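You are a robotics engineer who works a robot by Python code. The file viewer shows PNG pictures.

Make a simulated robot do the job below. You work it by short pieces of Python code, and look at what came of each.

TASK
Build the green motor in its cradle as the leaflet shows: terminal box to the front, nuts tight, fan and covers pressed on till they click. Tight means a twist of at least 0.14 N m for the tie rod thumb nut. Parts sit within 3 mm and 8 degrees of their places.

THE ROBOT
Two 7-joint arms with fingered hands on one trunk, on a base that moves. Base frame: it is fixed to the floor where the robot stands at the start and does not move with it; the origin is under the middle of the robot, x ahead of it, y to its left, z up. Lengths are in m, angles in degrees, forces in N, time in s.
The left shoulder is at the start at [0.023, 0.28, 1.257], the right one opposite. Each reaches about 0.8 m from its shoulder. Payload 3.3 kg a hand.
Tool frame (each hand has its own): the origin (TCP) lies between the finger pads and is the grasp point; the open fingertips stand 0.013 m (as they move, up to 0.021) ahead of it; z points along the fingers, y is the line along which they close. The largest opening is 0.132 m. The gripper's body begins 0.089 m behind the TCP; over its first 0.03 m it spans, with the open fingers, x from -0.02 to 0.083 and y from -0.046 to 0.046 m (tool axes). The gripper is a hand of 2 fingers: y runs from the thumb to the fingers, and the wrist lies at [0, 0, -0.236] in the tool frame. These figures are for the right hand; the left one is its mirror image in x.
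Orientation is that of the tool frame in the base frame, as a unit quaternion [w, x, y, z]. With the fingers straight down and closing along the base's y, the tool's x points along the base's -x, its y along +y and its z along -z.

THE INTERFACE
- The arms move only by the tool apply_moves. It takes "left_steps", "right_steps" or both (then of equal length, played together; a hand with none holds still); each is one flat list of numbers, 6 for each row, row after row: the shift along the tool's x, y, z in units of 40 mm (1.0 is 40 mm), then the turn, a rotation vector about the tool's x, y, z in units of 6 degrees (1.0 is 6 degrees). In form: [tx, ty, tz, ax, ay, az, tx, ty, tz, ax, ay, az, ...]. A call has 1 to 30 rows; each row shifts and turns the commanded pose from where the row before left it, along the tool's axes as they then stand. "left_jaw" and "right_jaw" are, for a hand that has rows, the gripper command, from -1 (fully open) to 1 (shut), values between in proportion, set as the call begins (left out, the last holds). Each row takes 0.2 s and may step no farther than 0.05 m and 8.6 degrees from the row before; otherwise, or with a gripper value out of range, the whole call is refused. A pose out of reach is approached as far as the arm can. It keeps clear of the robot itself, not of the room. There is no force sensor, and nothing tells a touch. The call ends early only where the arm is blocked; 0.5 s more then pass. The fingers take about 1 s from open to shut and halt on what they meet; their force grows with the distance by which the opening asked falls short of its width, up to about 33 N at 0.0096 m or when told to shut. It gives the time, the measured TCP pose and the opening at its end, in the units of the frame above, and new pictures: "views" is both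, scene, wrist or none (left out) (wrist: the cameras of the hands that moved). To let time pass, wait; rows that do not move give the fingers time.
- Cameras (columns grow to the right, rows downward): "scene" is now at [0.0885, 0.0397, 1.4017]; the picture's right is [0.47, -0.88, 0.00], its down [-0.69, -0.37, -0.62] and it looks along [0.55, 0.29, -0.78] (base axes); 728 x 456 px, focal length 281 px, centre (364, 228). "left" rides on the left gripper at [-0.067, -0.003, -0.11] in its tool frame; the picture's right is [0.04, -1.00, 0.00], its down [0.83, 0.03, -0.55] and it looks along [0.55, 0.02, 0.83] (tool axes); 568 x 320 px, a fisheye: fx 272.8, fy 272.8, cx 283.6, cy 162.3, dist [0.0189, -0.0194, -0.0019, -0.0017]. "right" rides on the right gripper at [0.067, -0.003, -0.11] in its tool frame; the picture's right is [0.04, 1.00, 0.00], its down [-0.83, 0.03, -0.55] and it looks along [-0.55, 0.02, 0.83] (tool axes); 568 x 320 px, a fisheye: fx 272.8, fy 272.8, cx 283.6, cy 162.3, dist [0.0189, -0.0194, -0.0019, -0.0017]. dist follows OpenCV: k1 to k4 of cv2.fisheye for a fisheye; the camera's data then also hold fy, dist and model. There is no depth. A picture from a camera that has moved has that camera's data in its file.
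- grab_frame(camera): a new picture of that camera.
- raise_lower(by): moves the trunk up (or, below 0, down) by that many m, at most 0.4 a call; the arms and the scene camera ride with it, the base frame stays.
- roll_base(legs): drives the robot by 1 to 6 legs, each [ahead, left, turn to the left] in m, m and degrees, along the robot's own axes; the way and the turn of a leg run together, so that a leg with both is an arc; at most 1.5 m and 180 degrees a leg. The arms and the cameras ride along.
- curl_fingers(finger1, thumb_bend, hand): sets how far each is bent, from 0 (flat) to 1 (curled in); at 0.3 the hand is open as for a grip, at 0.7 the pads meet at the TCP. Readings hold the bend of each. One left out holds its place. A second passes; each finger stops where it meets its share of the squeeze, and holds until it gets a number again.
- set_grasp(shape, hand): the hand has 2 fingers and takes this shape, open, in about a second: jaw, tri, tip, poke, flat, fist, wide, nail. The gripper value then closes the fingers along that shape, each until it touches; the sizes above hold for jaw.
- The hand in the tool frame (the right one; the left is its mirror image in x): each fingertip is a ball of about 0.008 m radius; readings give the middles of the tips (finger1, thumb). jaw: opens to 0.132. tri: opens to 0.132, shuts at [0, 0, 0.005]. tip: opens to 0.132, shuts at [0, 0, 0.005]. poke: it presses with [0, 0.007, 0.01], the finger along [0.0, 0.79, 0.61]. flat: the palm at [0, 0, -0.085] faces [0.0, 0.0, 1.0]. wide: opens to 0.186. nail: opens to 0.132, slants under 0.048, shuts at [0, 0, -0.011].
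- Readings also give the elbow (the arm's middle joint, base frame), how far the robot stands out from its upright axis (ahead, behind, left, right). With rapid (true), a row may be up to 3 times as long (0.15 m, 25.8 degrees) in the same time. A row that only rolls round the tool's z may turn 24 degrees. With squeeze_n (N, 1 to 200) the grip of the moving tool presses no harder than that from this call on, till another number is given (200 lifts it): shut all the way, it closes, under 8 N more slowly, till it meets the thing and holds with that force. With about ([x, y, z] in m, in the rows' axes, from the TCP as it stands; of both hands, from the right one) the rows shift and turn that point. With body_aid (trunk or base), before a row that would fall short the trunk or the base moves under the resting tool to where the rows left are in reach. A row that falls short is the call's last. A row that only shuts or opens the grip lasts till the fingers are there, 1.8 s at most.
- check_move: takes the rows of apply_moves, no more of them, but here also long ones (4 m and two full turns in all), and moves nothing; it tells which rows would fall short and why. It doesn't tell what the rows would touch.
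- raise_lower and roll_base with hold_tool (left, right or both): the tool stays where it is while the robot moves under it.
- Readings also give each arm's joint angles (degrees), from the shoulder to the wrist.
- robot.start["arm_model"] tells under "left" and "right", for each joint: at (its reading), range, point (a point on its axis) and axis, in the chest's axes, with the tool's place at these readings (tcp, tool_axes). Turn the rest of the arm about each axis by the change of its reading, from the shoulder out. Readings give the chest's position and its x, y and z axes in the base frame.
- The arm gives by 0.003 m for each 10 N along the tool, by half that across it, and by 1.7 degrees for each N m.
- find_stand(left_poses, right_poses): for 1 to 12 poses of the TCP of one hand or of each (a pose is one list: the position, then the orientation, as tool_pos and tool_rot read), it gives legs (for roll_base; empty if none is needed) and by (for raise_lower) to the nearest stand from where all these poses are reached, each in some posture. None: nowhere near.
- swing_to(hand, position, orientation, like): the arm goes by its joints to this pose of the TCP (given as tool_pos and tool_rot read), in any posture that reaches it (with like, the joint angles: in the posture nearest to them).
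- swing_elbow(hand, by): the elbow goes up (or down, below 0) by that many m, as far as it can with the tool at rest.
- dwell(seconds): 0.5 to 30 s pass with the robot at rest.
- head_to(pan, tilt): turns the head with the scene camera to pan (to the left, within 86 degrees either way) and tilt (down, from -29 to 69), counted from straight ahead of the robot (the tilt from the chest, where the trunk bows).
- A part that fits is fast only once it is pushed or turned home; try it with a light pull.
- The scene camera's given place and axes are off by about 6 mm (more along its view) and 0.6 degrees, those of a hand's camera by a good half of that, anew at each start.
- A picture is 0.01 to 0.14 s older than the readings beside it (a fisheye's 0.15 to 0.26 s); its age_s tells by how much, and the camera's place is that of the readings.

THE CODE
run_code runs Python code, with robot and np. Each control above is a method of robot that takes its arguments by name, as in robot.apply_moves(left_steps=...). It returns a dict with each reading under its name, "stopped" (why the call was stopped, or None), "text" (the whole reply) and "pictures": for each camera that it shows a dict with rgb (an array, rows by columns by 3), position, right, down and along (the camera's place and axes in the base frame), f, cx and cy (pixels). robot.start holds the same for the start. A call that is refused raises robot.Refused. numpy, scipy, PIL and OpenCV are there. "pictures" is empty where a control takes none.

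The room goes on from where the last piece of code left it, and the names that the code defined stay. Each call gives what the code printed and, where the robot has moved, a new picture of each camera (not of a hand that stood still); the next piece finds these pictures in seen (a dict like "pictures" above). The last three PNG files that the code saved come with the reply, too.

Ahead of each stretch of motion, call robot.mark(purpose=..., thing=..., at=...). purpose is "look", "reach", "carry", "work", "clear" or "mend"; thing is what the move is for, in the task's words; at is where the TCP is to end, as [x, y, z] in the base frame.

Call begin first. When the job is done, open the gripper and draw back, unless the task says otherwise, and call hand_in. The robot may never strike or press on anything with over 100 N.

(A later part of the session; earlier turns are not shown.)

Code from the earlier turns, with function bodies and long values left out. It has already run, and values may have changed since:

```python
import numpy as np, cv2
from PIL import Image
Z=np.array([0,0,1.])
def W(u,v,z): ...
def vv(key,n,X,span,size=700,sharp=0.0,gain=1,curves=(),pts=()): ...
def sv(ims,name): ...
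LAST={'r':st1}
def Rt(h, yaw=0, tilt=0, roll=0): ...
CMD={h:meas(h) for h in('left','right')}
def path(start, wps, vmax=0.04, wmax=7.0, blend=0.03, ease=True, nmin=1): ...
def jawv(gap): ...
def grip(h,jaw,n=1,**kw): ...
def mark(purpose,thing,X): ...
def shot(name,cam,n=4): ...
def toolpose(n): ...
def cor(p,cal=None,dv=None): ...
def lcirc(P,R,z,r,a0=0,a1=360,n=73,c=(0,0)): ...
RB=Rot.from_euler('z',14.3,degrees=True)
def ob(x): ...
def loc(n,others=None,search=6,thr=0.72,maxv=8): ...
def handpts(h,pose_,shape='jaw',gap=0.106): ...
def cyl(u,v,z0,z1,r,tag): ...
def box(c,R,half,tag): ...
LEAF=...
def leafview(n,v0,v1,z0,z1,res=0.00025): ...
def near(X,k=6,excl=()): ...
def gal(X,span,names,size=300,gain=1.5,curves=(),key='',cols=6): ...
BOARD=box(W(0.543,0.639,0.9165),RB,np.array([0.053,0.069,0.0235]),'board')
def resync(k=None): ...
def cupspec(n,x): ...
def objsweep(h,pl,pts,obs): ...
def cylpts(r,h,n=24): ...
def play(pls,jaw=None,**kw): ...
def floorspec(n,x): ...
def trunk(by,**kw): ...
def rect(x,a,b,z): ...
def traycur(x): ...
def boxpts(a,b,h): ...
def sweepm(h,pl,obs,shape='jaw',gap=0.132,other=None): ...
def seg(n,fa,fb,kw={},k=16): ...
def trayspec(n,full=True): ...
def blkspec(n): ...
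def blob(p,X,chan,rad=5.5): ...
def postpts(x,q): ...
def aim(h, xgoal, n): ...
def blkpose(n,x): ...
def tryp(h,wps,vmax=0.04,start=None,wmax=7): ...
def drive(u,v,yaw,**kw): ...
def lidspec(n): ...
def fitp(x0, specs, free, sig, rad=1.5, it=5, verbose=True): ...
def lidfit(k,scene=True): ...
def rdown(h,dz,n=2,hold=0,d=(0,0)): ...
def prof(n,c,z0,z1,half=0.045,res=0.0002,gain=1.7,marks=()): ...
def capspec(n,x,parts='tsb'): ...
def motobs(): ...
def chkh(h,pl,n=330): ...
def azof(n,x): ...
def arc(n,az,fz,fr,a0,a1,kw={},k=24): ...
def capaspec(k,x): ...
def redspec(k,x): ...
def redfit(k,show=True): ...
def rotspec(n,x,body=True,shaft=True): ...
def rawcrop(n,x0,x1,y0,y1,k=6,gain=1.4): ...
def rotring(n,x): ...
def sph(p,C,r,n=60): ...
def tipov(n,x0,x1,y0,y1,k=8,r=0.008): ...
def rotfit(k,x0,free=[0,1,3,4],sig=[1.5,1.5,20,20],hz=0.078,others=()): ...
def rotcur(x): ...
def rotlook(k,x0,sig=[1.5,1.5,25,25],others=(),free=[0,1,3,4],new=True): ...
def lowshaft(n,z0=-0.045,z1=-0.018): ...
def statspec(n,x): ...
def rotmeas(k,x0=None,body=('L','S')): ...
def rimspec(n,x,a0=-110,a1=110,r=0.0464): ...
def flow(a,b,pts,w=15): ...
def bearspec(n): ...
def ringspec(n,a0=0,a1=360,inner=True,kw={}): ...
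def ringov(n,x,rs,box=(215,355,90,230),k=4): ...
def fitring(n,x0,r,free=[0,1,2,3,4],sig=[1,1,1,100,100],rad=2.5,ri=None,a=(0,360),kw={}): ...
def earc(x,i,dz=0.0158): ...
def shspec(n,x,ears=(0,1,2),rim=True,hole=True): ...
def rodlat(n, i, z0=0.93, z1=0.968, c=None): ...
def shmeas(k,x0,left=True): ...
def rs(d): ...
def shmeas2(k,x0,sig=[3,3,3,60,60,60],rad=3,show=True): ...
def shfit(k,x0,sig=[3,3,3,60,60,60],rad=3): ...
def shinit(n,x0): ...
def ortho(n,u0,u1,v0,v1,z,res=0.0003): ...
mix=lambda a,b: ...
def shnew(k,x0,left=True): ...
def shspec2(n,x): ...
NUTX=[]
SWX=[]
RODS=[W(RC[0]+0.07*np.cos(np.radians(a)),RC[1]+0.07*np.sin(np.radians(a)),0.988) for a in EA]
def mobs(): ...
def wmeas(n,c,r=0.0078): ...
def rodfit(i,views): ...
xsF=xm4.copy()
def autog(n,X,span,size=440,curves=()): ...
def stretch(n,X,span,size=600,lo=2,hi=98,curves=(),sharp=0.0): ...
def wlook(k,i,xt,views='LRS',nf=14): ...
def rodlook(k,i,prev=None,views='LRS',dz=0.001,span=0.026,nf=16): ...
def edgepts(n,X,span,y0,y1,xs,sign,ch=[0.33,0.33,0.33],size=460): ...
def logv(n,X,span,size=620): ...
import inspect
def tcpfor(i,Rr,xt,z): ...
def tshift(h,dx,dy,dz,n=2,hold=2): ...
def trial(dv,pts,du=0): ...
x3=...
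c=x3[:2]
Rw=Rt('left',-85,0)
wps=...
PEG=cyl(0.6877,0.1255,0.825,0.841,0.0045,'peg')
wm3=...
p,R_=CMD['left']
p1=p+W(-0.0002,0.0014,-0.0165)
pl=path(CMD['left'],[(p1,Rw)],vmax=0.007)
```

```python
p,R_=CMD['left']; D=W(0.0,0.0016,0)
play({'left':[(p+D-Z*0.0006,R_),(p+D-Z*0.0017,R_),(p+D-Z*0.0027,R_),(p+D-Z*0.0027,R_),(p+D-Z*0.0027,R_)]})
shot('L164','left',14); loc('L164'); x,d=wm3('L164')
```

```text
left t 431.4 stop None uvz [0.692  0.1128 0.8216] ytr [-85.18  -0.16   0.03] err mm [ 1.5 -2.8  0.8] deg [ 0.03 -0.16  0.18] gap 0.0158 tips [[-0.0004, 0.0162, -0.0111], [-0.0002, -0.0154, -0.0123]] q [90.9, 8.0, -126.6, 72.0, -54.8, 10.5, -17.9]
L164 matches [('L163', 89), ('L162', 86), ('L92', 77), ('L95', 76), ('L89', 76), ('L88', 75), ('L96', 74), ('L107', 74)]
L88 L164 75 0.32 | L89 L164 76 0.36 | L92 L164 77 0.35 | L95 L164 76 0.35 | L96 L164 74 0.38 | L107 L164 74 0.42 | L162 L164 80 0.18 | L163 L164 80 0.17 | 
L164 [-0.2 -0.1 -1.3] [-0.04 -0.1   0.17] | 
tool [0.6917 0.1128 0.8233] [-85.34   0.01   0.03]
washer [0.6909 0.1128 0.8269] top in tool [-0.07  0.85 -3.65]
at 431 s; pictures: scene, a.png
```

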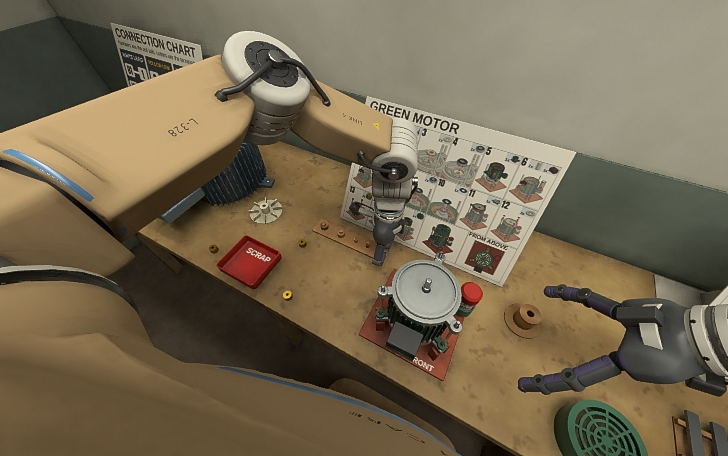

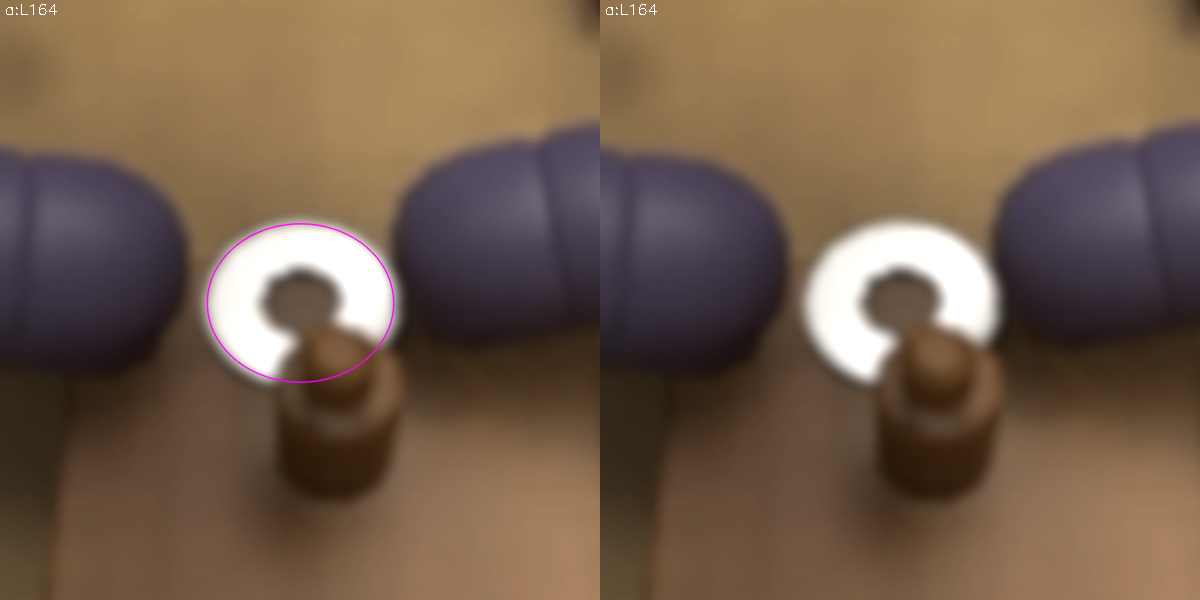

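```python
p,R_=CMD['left']
grip('left',1.0,3,squeeze_n=5)
g=LAST['r']['left_finger_gap']
if 0.005<g<0.0135:
    mark('carry','third steel washer',RODS[2]+Z*0.003)
    play({'left':[(p+Z*dz,R_) for dz in (0.003,0.010,0.018,0.026,0.030,0.030,0.030)]})
shot('L165','left',12); loc('L165')
xt=fitring('L165',np.array([0.0,0.0,-0.0042,0,0]),0.0078,free=[0,1],sig=[2,1],ri=0.0031,rad=2.5)
tp,tR=toolpose('L165'); Pw=tp+tR.apply(xt[:3])
sv([vv('a','L165',Pw,0.05,size=600,curves=[lcirc(Pw,RB,0,0.0078),lcirc(Pw,RB,0,0.0032)]),vv('a','L165',Pw,0.05,size=600,sharp=1.0)],'a.png')
```

```text
left t 432.4 stop None uvz [0.6916 0.1125 0.8213] ytr [-85.18  -0.16   0.03] err mm [ 1.2 -3.2  0.5] deg [ 0.03 -0.16  0.18] gap 0.0114 tips [[0.0, 0.0123, -0.0107], [0.0001, -0.014, -0.0122]] q [90.8, 8.0, -126.6, 72.0, -54.8, 10.5, -18.0]
left t 433.9 stop None uvz [0.6916 0.1138 0.8514] ytr [-85.18   0.     0.  ] err mm [ 1.2 -1.8  0.6] deg [-0.    0.    0.18] gap 0.0112 tips [[0.0, 0.0123, -0.0107], [0.0, -0.0135, -0.011]] q [94.8, 9.8, -124.6, 76.4, -57.5, 11.2, -16.6]
L165 matches [('L162', 102), ('L104', 87), ('L163', 86), ('L95', 85), ('L92', 85), ('L164', 85), ('L88', 84), ('L107', 84)]
L88 L165 80 0.36 | L92 L165 80 0.31 | L95 L165 80 0.34 | L104 L165 80 0.38 | L107 L165 80 0.39 | L162 L165 80 0.16 | L163 L165 80 0.20 | L164 L165 80 0.22 | 
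L165 [-0.2  0.4 -0.4] [ 0.13 -0.03  0.2 ] | 
tool [0.6912 0.1136 0.8521] [-85.36  -0.08   0.06]
ring in tool mm [-0.77 -0.19 -4.2 ] tilt [0. 0.]
at 434 s; pictures: scene, left, a.png
```

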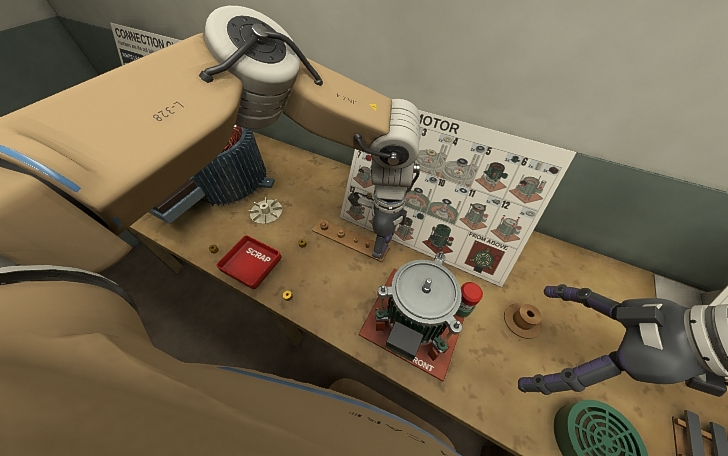

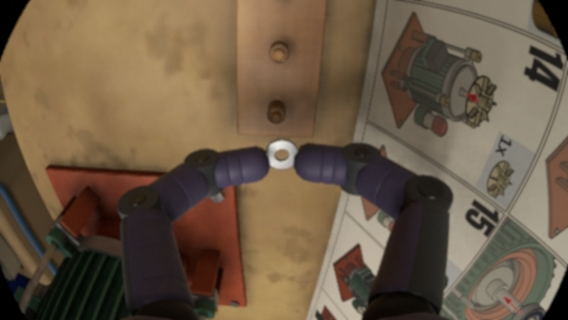

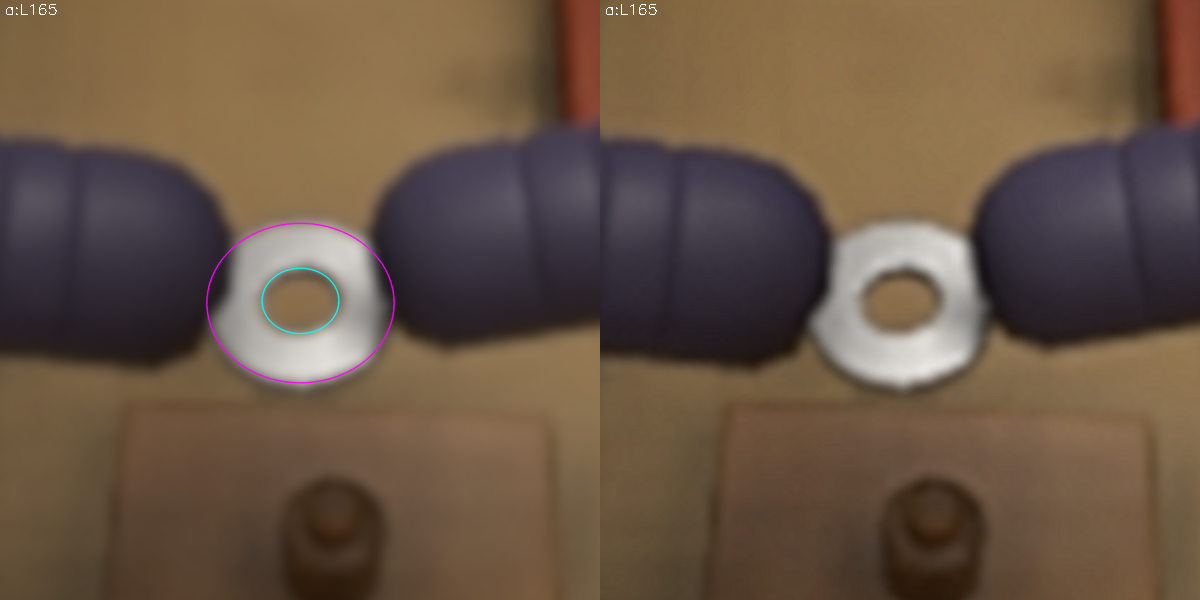

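```python
Rr=Rt('left',-130,0); p0,R0=CMD['left']
wps=[(p0+Z*0.07+W(-0.01,0,0),Rw),(W(0.645,0.075,1.035),Rt('left',-100,0)),(W(0.57,-0.025,1.04),Rt('left',-122,0)),(tcpfor(2,Rr,xt,1.025),Rr),(tcpfor(2,Rr,xt,1.003),Rr)]
pl=path(CMD['left'],wps,vmax=0.024,wmax=7,blend=0.025)
oth=[handpts('right',CMD['right'],'jaw',0.132)]
ok=chkh('left',pl); m=sweepm('left',pl,mobs()+[LEAF,BOARD],'nail',0.010,other=oth)
sweepm('left',pl+[(tcpfor(2,Rr,xt,0.9755),Rr)],mobs()+[LEAF,BOARD],'nail',0.020,other=oth)
if ok and m>10:
    mark('carry','third steel washer',tcpfor(2,Rr,xt,0.9755))
    play({'left':pl+[pl[-1]]*2})
    xt=wlook(166,2,xt,'LR')
```

```text
19 every row is in reach
left clearance mm [('rod240', (19.6, 'distal', 18)), ('leaflet', (24.0, 'prox', 0)), ('ring', (32.7, 'distal', 18)), ('shield', (34.4, 'distal', 18)), ('shaft', (38.0, 'distal', 14))]
left clearance mm [('rod240', (6.3, 'distal', 19)), ('shield', (10.7, 'distal', 19)), ('ring', (12.8, 'distal', 19)), ('stator', (20.8, 'distal', 19)), ('leaflet', (22.7, 'prox', 0))]
left t 438.4 stop None uvz [ 0.5317 -0.0745  1.0034] ytr [-129.88    0.09    0.35] err mm [-1.  -2.6  0.4] deg [ 0.35  0.09 -0.12] gap 0.0106 tips [[0.0, 0.0123, -0.0107], [-0.0004, -0.013, -0.0114]] q [117.8, -13.2, -104.2, 100.4, -64.7, 21.7, -14.7]
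L166 matches [('S130', 377), ('S132', 376), ('S129', 376), ('S133', 375), ('S128', 375), ('S127', 375), ('S134', 374), ('S131', 374)]
S127 L166 80 0.31 | S128 L166 80 0.31 | S129 L166 80 0.29 | S130 L166 80 0.32 | S131 L166 80 0.35 | S132 L166 80 0.31 | S133 L166 80 0.30 | S134 L166 80 0.33 | 
L166 [-0.1 -0.5 -0.6] [-0.12  0.03  0.08] | 
tool [ 0.5316 -0.0746  1.0039] [-130.02    0.28    0.4 ]
R166 matches [('R157', 124), ('R154', 124), ('R144', 124), ('R158', 123), ('R142', 123), ('R140', 123), ('R159', 122), ('R155', 122)]
R140 R166 80 0.23 | R142 R166 80 0.22 | R144 R166 80 0.22 | R154 R166 80 0.23 | R155 R166 80 0.22 | R157 R166 80 0.22 | R158 R166 80 0.20 | R159 R166 80 0.21 | 
R166 [ 0.4 -0.3  0.6] [-0.02  0.03 -0.02] | 
tool [ 0.5655 -0.1759  0.9999] [84.89 33.   -0.27]
ring in tool mm [-0.62 -0.23 -4.2 ] tilt [0. 0.]
washer-rod [-1.13 -2.82 20.14]
shield seen off by [-0.51 -0.22 -0.67] -> washer-rod [-0.62 -2.6  20.82]
at 438 s; pictures: scene, left, a.png
```

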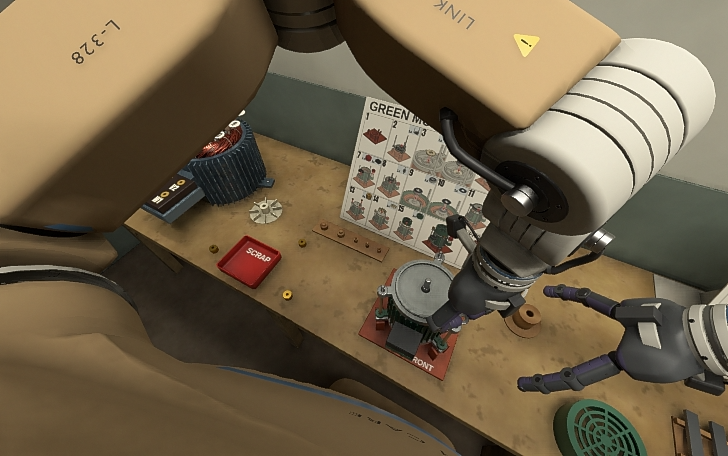

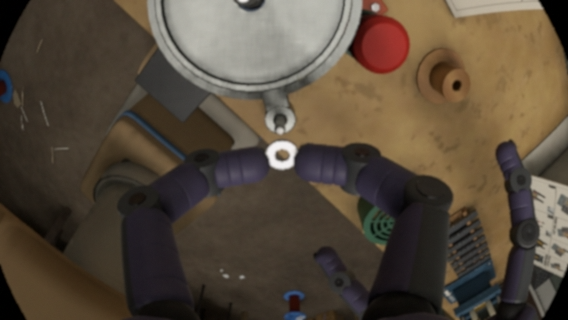

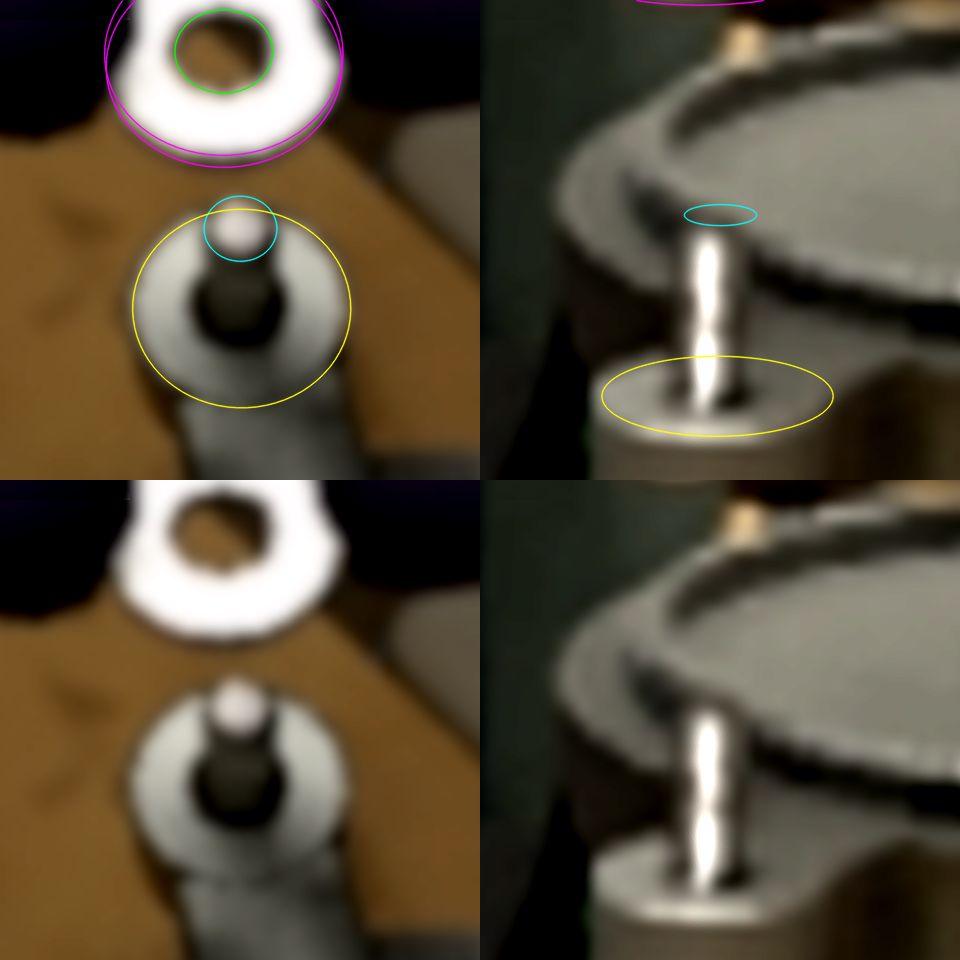

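```python
p,R_=CMD['left']; D=W(0.0010,0.0026,0)
play({'left':[(p+D*0.6-Z*0.004,R_),(p+D-Z*0.009,R_),(p+D-Z*0.014,R_),(p+D-Z*0.017,R_),(p+D-Z*0.017,R_),(p+D-Z*0.017,R_)]})
xt=wlook(167,2,xt,'LR',nf=16)
```

```text
left t 439.7 stop None uvz [ 0.5336 -0.0704  0.9869] ytr [-129.88    0.09    0.35] err mm [-0.  -1.1  0.9] deg [ 0.35  0.09 -0.12] gap 0.0097 tips [[-0.0001, 0.0139, -0.0092], [-0.0004, -0.0125, -0.0113]] q [115.5, -13.5, -106.0, 100.5, -63.8, 19.3, -14.9]
L167 matches [('S131', 284), ('S132', 279), ('S129', 278), ('S133', 277), ('S130', 277), ('S134', 276), ('S127', 270), ('S128', 267)]
S127 L167 80 0.33 | S128 L167 80 0.29 | S129 L167 80 0.32 | S130 L167 80 0.30 | S131 L167 80 0.33 | S132 L167 80 0.31 | S133 L167 80 0.32 | S134 L167 80 0.33 | 
L167 [ 1.1  0.8 -0.5] [-0.19 -0.07  0.07] | 
tool [ 0.5331 -0.0725  0.9873] [-130.05    0.29    0.32]
R167 matches [('R154', 124), ('R157', 123), ('R144', 123), ('R140', 123), ('R159', 122), ('R158', 121), ('R155', 121), ('R153', 121)]
R140 R167 80 0.28 | R144 R167 80 0.24 | R153 R167 80 0.26 | R154 R167 80 0.26 | R155 R167 80 0.26 | R157 R167 80 0.24 | R158 R167 80 0.24 | R159 R167 80 0.25 | 
R167 [ 0.5 -0.4  0.7] [-0.02  0.03 -0.05] | 
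tool [ 0.5654 -0.1759  0.9997] [84.88 33.01 -0.24]
ring in tool mm [-0.81  0.58 -4.2 ] tilt [0. 0.]
washer-rod [-0.14 -0.02  3.5 ]
shield seen off by [-0.67 -0.25 -0.63] -> washer-rod [0.53 0.23 4.13]
at 440 s; pictures: scene, left, a.png
```

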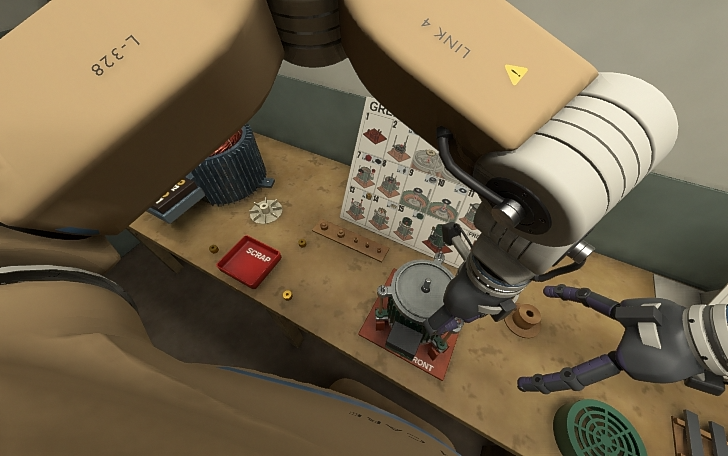

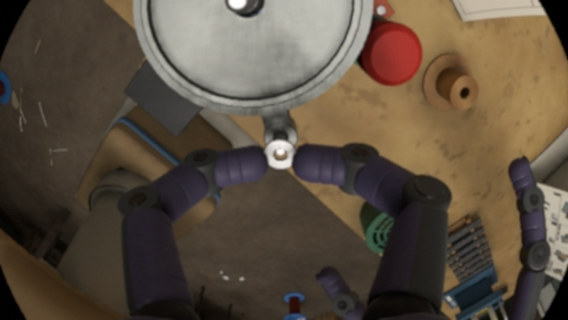

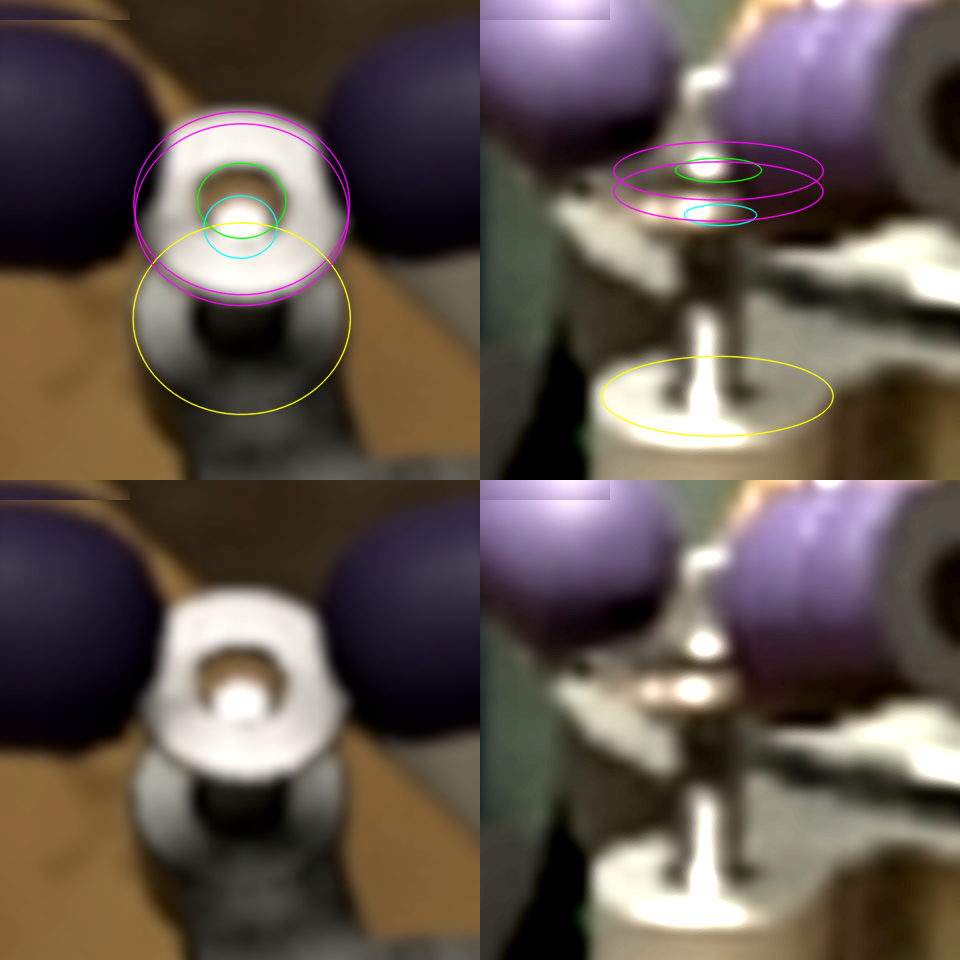

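```python
rdown('left',0.005,n=4,hold=2)
shot('L168','left',16); loc('L168'); shot('R168','right',16); loc('R168'); Xc=RODS[2]
sv([stretch(n,Xc,0.03,440,1,99.5,sharp=1.0) for n in('L167','L168','R167','R168')],'a.png')
```

```text
left t 441.5 stop None uvz [ 0.5333 -0.0704  0.9823] ytr [-129.88    0.09    0.35] err mm [-0.3 -1.1  1.3] deg [ 0.35  0.09 -0.12] gap 0.0001 tips [[0.0007, 0.0051, -0.0127], [0.0002, -0.0076, -0.0121]] q [115.0, -13.4, -106.5, 100.5, -63.6, 18.7, -15.0]
L168 matches [('L167', 263), ('L166', 203), ('R131', 194), ('S57', 147), ('L161', 144), ('L153', 144), ('L155', 139), ('R90', 137)]
S57 L168 80 0.39 | R90 L168 80 0.27 | R131 L168 80 0.32 | L153 L168 80 0.28 | L155 L168 80 0.24 | L161 L168 80 0.32 | L166 L168 80 0.20 | L167 L168 80 0.19 | 
L168 [ 0.4  1.  -1.2] [-0.18  0.    0.15] | 
tool [ 0.5334 -0.0716  0.9834] [-130.03    0.28    0.39]
R168 matches [('R154', 121), ('R144', 121), ('R160', 120), ('R157', 120), ('R140', 120), ('R156', 119), ('R148', 119), ('R167', 118)]
R140 R168 80 0.23 | R144 R168 80 0.23 | R148 R168 80 0.26 | R154 R168 80 0.26 | R156 R168 80 0.29 | R157 R168 80 0.23 | R160 R168 80 0.27 | R167 R168 80 0.06 | 
R168 [ 0.4 -0.3  0.5] [-0.02  0.05 -0.05] | 
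tool [ 0.5655 -0.1759  0.9997] [84.87 33.01 -0.27]
at 442 s; pictures: scene, left, a.png
```

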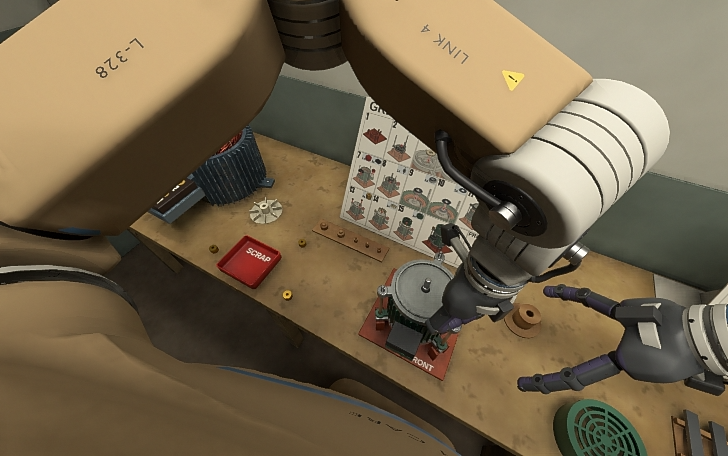

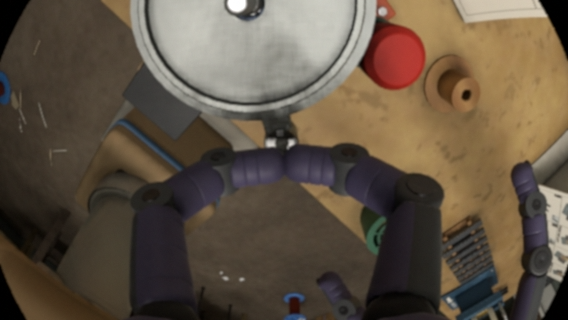

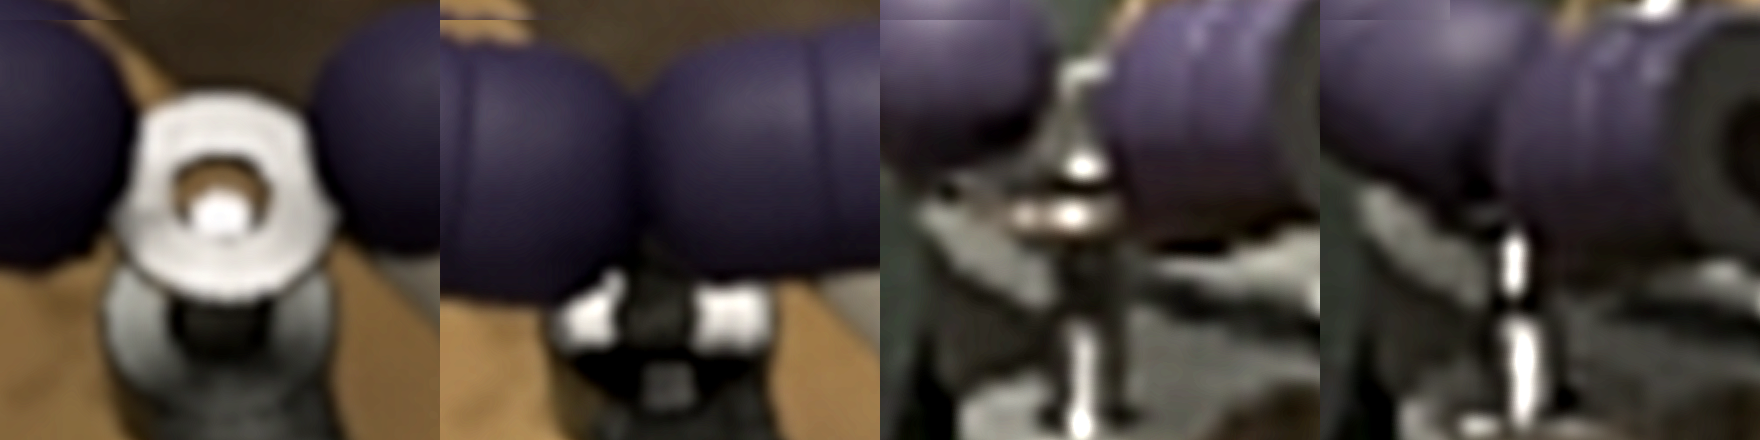

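```python
Xc=RODS[2]-Z*0.011; cv=[lcirc(RODS[2],RB,-0.0127,0.0078),lcirc(*earc(xsF,2),0,0.0088)]
sv([np.vstack([np.hstack([stretch(n,Xc,0.04,440,1,99.7,sharp=1.0,curves=c_) for n in('L166','L168','R166','R168')]) for c_ in((),cv)])],'a.png')
```

```text
at 442 s; pictures: a.png
```

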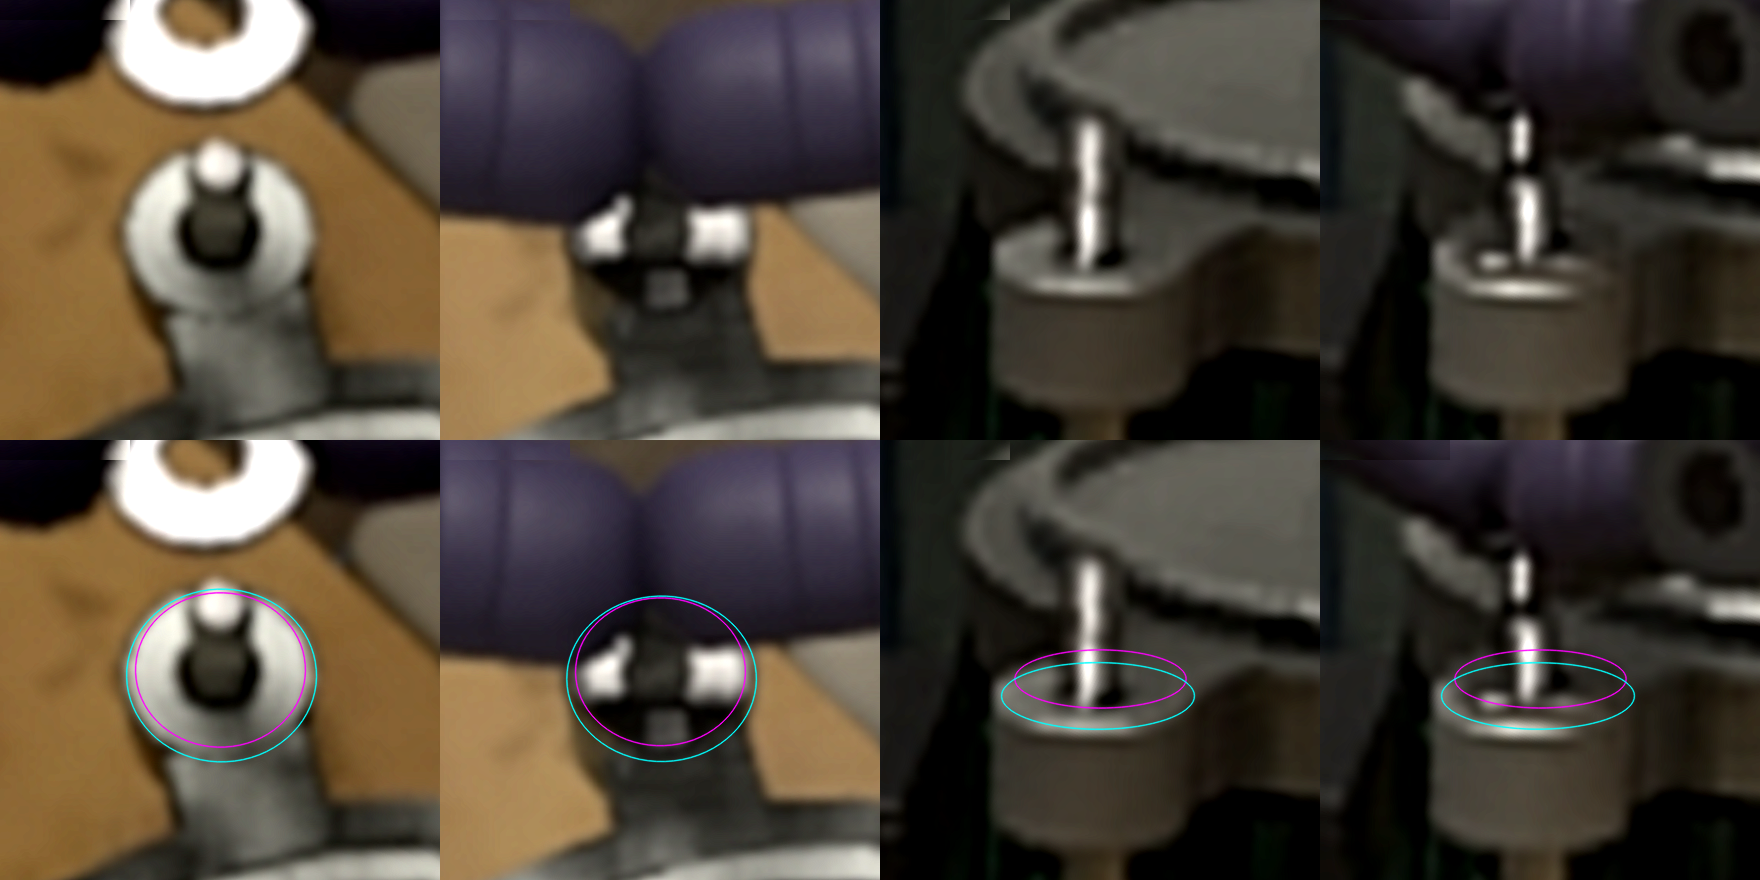

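```python
p,R_=CMD['left']
mark('clear','third steel washer',p+Z*0.05)
play({'left':[(p,R_),(p+Z*0.001,R_),(p+Z*0.008,R_),(p+Z*0.022,R_),(p+Z*0.038,R_),(p+Z*0.048,R_),(p+Z*0.05,R_)]},{'left':jawv(0.035)})
shot('L169','left',16); loc('L169'); shot('R169','right',20); loc('R169'); shot('S169','scene',10); loc('S169')
Xc=RODS[2]-Z*0.011
sv([np.vstack([np.hstack([stretch(n,Xc,0.04,440,1,99.7,sharp=1.0) for n in('L166','L169','R166','R169')]),np.hstack([stretch('R169',RODS[i]-Z*0.011,0.04,440,1,99.7,sharp=1.0) for i in(0,1)]+[stretch('L169',RODS[i]-Z*0.011,0.04,440,1,99.7,sharp=1.0) for i in(0,1)])])],'a.png')
print([np.round(x,4) for x in NUTX])
for x in NUTX: print(near(ob(x)[0],6))
```

```text
left t 444.3 stop None uvz [ 0.5336 -0.0701  1.0328] ytr [-129.88   -0.01    0.41] err mm [-0.  -0.8  1.8] deg [ 0.41 -0.01 -0.12] gap 0.0349 tips [[-0.0003, 0.0248, -0.0107], [0.0002, -0.026, -0.0123]] q [121.1, -11.4, -101.2, 100.6, -66.7, 25.5, -15.6]
L169 matches [('S133', 324), ('S132', 322), ('S131', 321), ('S134', 318), ('S130', 315), ('S127', 313), ('S129', 312), ('S128', 305)]
S127 L169 80 0.34 | S128 L169 80 0.36 | S129 L169 80 0.36 | S130 L169 80 0.38 | S131 L169 80 0.33 | S132 L169 80 0.31 | S133 L169 80 0.34 | S134 L169 80 0.35 | 
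L169 [ 0.5  0.3 -0.2] [-0.25 -0.02  0.1 ] | 
tool [ 0.5334 -0.0712  1.033 ] [-130.01    0.34    0.43]
R169 matches [('R157', 123), ('R154', 123), ('R142', 123), ('R140', 123), ('R155', 122), ('R159', 121), ('R158', 121), ('R144', 121)]
R140 R169 80 0.28 | R142 R169 80 0.28 | R144 R169 80 0.27 | R154 R169 80 0.26 | R155 R169 80 0.28 | R157 R169 80 0.25 | R158 R169 80 0.24 | R159 R169 80 0.25 | 
R169 [ 0.4 -0.5  0.6] [-0.03  0.04 -0.05] | 
tool [ 0.5655 -0.1759  0.9997] [84.87 33.02 -0.26]
S169 matches [('S161', 965), ('S77', 795), ('S141', 775), ('S139', 774), ('S144', 769), ('S55', 764), ('S140', 764), ('S143', 761)]
S55 S169 80 0.30 | S77 S169 80 0.32 | S139 S169 80 0.24 | S140 S169 80 0.28 | S141 S169 80 0.28 | S143 S169 80 0.28 | S144 S169 80 0.26 | S161 S169 80 0.14 | 
S169 [-0.1  0.1 -0. ] [-0.01 -0.01  0.01] | 
code261:2: RuntimeWarning: invalid value encountered in divide
  p=cor(n); im=vv('z'+n,n,X,span,size=size,gain=1,sharp=sharp).astype(np.float32); im[:20,:130]=im[20:40,:130]; a,b=np.percentile(im[size//4:-size//4,size//4:-size//4],[lo,hi]); im=np.clip((im-a)/(b-a)*255,0,255).astype(np.uint8)
code261:2: RuntimeWarning: invalid value encountered in cast
  p=cor(n); im=vv('z'+n,n,X,span,size=size,gain=1,sharp=sharp).astype(np.float32); im[:20,:130]=im[20:40,:130]; a,b=np.percentile(im[size//4:-size//4,size//4:-size//4],[lo,hi]); im=np.clip((im-a)/(b-a)*255,0,255).astype(np.uint8)
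code261:2: RuntimeWarning: divide by zero encountered in divide
  p=cor(n); im=vv('z'+n,n,X,span,size=size,gain=1,sharp=sharp).astype(np.float32); im[:20,:130]=im[20:40,:130]; a,b=np.percentile(im[size//4:-size//4,size//4:-size//4],[lo,hi]); im=np.clip((im-a)/(b-a)*255,0,255).astype(np.uint8)
[array([0.621 , 0.3042, 0.8202, 0.    , 0.    , 0.    , 0.0091, 0.0122]), array([0.4932, 0.2503, 0.8202, 0.    , 0.    , 0.    , 0.009 , 0.0126]), array([0.5057, 0.4847, 0.8202, 0.    , 0.    , 0.    , 0.0092, 0.0123])]
[(0.126, 'L11'), (0.132, 'L16'), (0.146, 'L17'), (0.158, 'L12'), (0.163, 'L10'), (0.187, 'L120')]
[(0.168, 'L54'), (0.172, 'L60'), (0.173, 'L53'), (0.18, 'L59'), (0.236, 'L113'), (0.236, 'L114')]
[(0.334, 'R37'), (0.336, 'R38'), (0.336, 'R39'), (0.353, 'L37'), (0.354, 'L71'), (0.354, 'L72')]
at 444 s; pictures: scene, left, a.png
```

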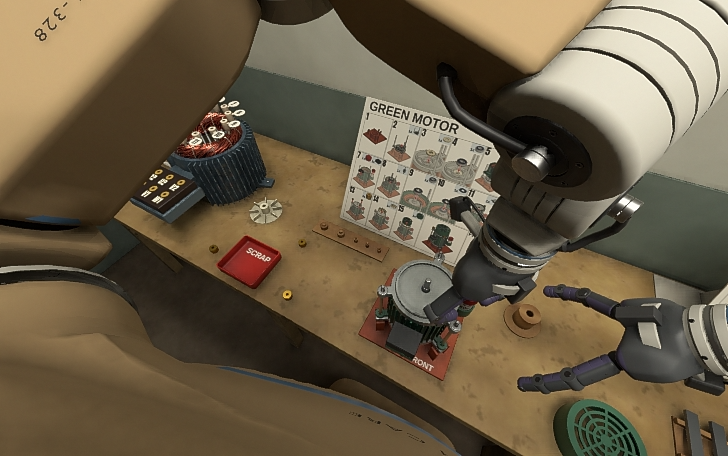

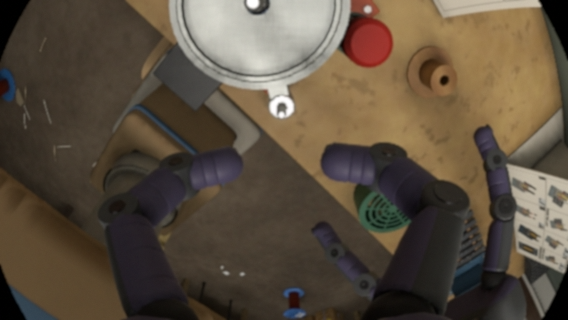

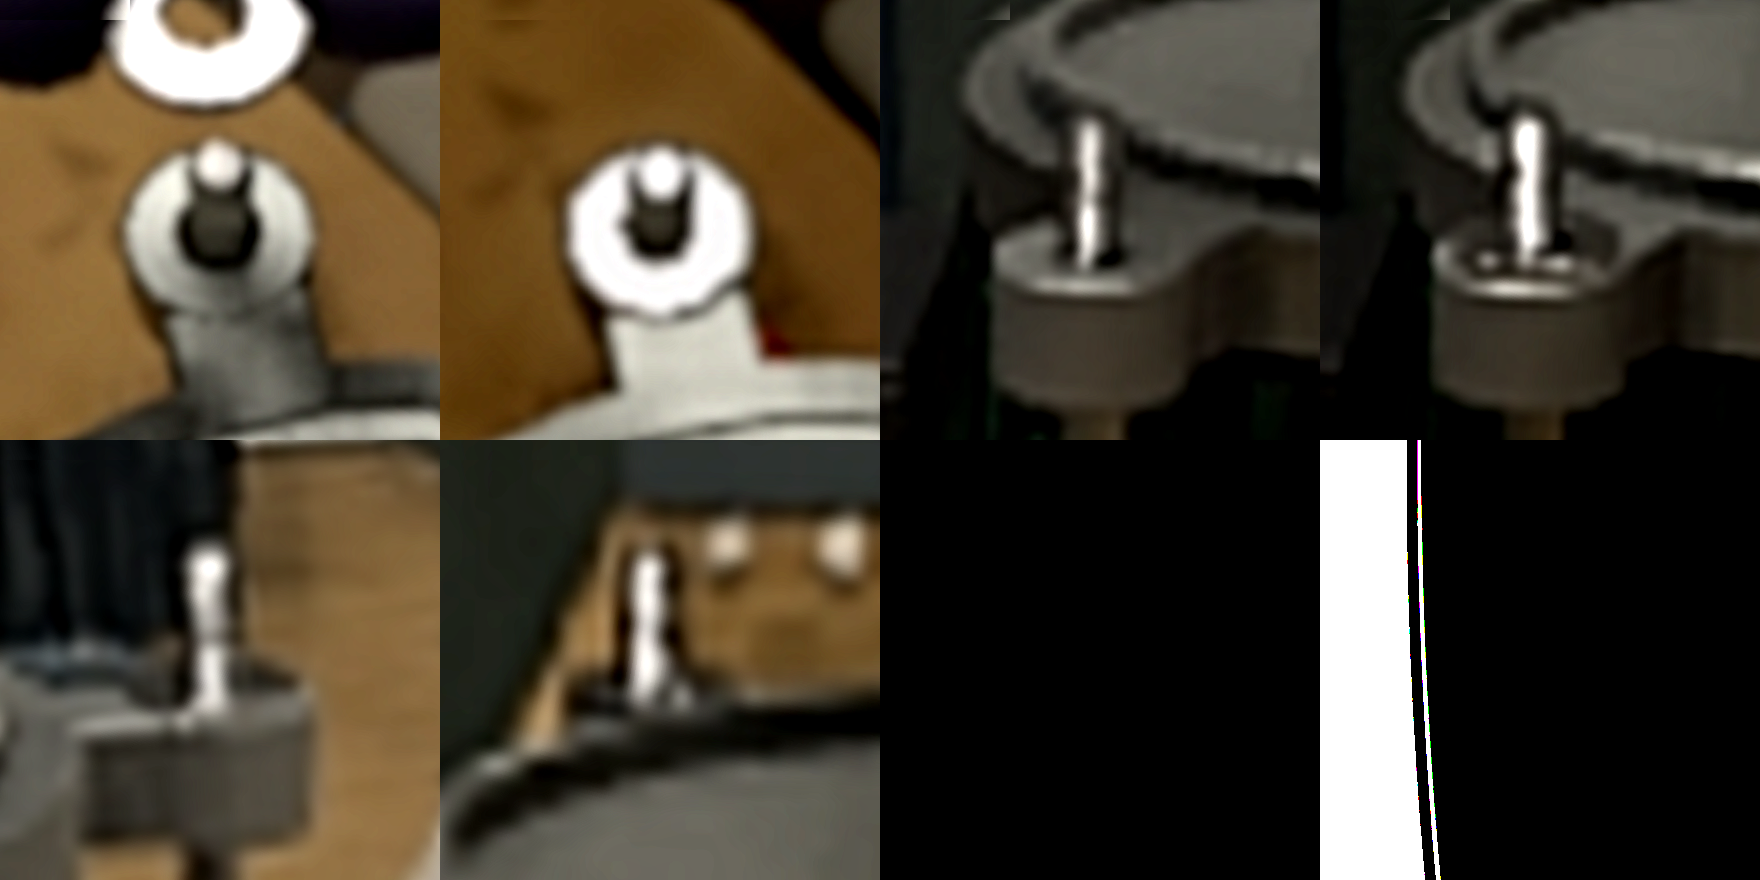

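```python
def nutcv(x): 
    P_0,R_0=ob(x); return [lcirc(P_0,R_0,x[7],x[6]),lcirc(P_0,R_0,0,x[6])]
g1=gal(ob(NUTX[0])[0]+Z*0.006,0.04,['L11','L16','L17','L12'],size=400,gain=1.6,cols=4)
g2=gal(ob(NUTX[1])[0]+Z*0.006,0.04,['L54','L60','L53','L113'],size=400,gain=1.6,cols=4)
sv([np.vstack([g1,g2])],'a.png')
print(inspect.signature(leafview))
im=cor('L150')['rgb'].astype(np.uint8)
def onleaf(n,px):
    p=cor(n); 
    return px
im=Image.fromarray(cor('L138')['rgb'].astype(np.uint8)[0:200,370:568]).resize((990,1000),Image.LANCZOS).rotate(90,expand=True); im.save('b.png')
```

```text
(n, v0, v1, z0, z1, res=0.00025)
at 444 s; pictures: a.png, b.png
```

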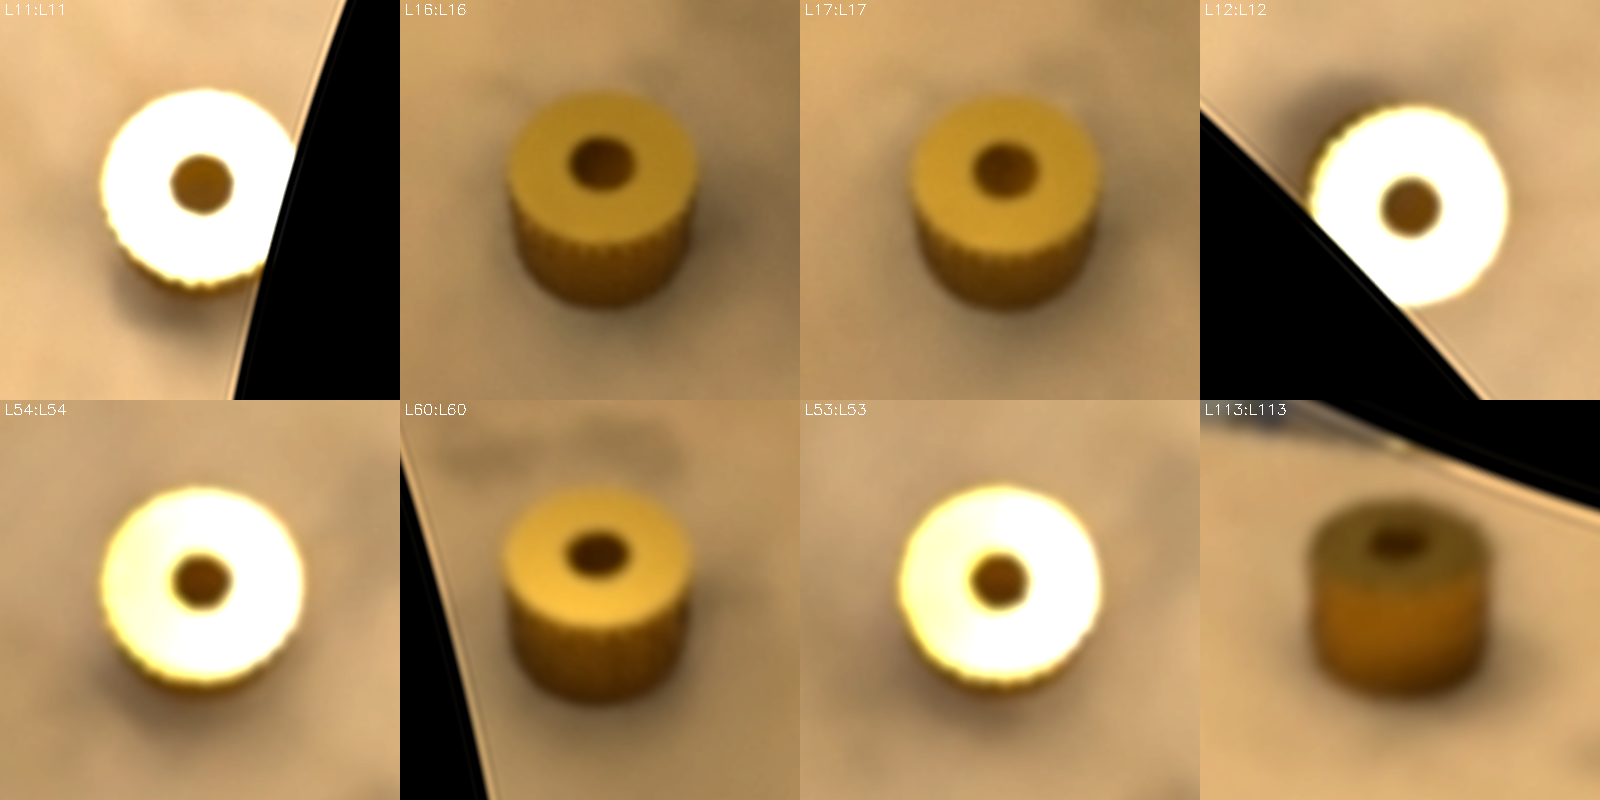

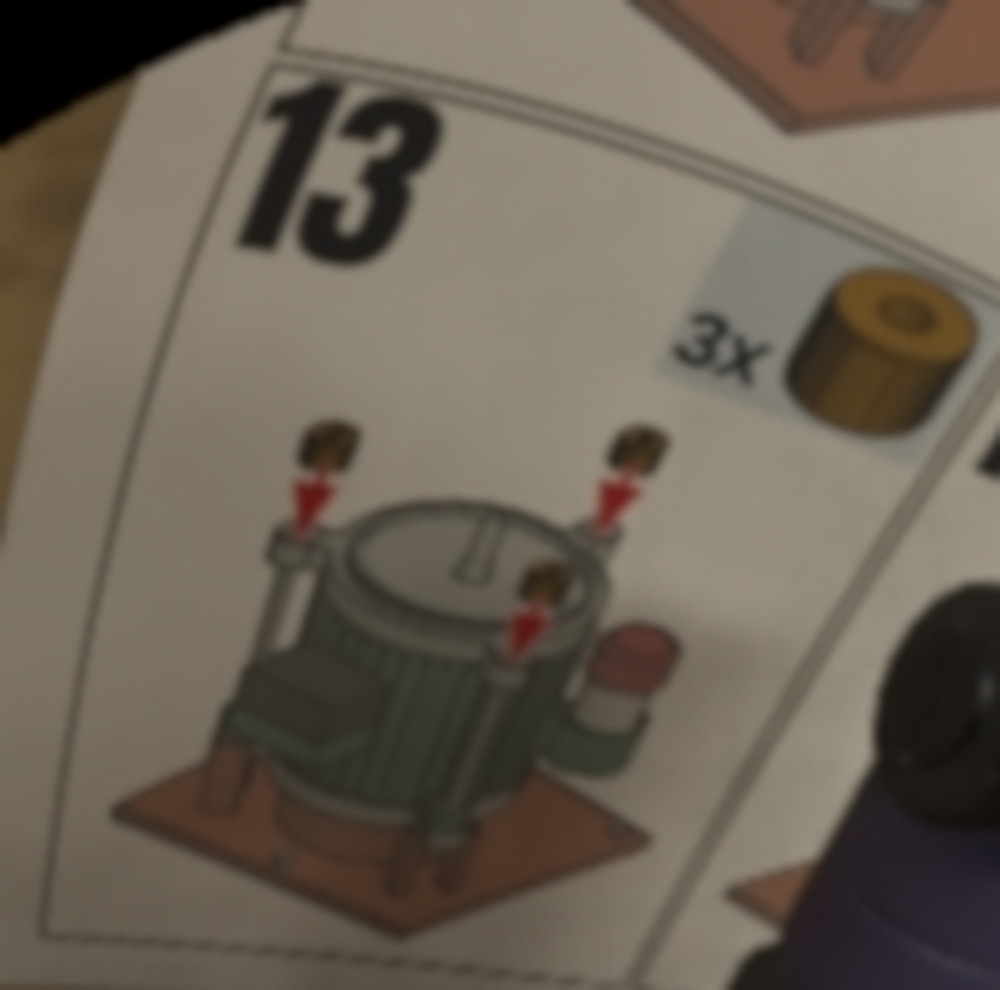

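```python
TRAY=box(W(0.525,0.3775,0.833),RB,np.array([0.052,0.06,0.014]),'tray')
FANO=cyl(0.6636,0.4562,0.82,0.846,0.044,'fan')
c=NUTX[1][:2]; Rn=Rt('left',-40,0); p0,R0=CMD['left']
wps=[(W(0.52,0.02,1.045),Rt('left',-105,0)),(W(0.505,0.16,1.02),Rt('left',-70,0)),(W(c[0],c[1]-0.005,0.92),Rn),(W(c[0],c[1],0.885),Rn),(W(c[0],c[1],0.856),Rn)]
pl=path(CMD['left'],wps,vmax=0.027,wmax=7.5,blend=0.03)
oth=[handpts('right',CMD['right'],'jaw',0.132)]
ok=chkh('left',pl); m=sweepm('left',pl,mobs()+[LEAF,BOARD,TRAY],'jaw',0.132,other=oth); m2=sweepm('left',pl+[(W(c[0],c[1],0.835),Rn)],mobs()+[LEAF,BOARD,TRAY],'jaw',0.036,other=oth)
if ok and m>10 and m2>10:
    mark('reach','first thumb nut',W(c[0],c[1],0.835))
    LAST['r']=robot.set_grasp(shape='jaw',hand='left')
    play({'left':pl+[pl[-1]]*2},{'left':jawv(0.034)})
    shot('L170','left',12); loc('L170')
    def nutspec(n): 
        return [(n,lambda x:lcirc(*ob(x),x[7],x[6],0,360,48),{}),(n,lambda x:lcirc(*ob(x),x[7],0.0031,0,360,20),{})]
    def nmeas(n,x0,show=True):
        x=fitp(x0,nutspec(n),[0,1],[3,3],rad=3,verbose=False); tp,tR=toolpose(n); d=tR.inv().apply(ob(x)[0]+Z*x[7]-tp); print('nut',np.round(x[:3],4),'top in tool',np.round(d*1e3,2))
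        if show: sv([vv('a',n,ob(x)[0]+Z*0.008,0.06,size=600,gain=1.3,curves=nutcv(x)),vv('a',n,ob(x)[0]+Z*0.008,0.06,size=600,gain=1.3)],'a.png')
        return x,d
    NUTX[1][7]=0.0123; x,d=nmeas('L170',NUTX[1])
```

```text
18 every row is in reach
left clearance mm [('tray', (2.5, 'distal', 17)), ('shaft', (29.5, 'distal', 3)), ('ring', (46.2, 'distal', 1)), ('shield', (49.5, 'distal', 1)), ('capacitor', (56.0, 'distal', 0))]
left clearance mm [('shaft', (27.2, 'distal', 2)), ('tray', (27.2, 'middle', 18)), ('rod240', (34.0, 'distal', 0)), ('rod120', (36.6, 'distal', 5)), ('ring', (42.5, 'distal', 1))]
at 444 s; pictures: scene
```

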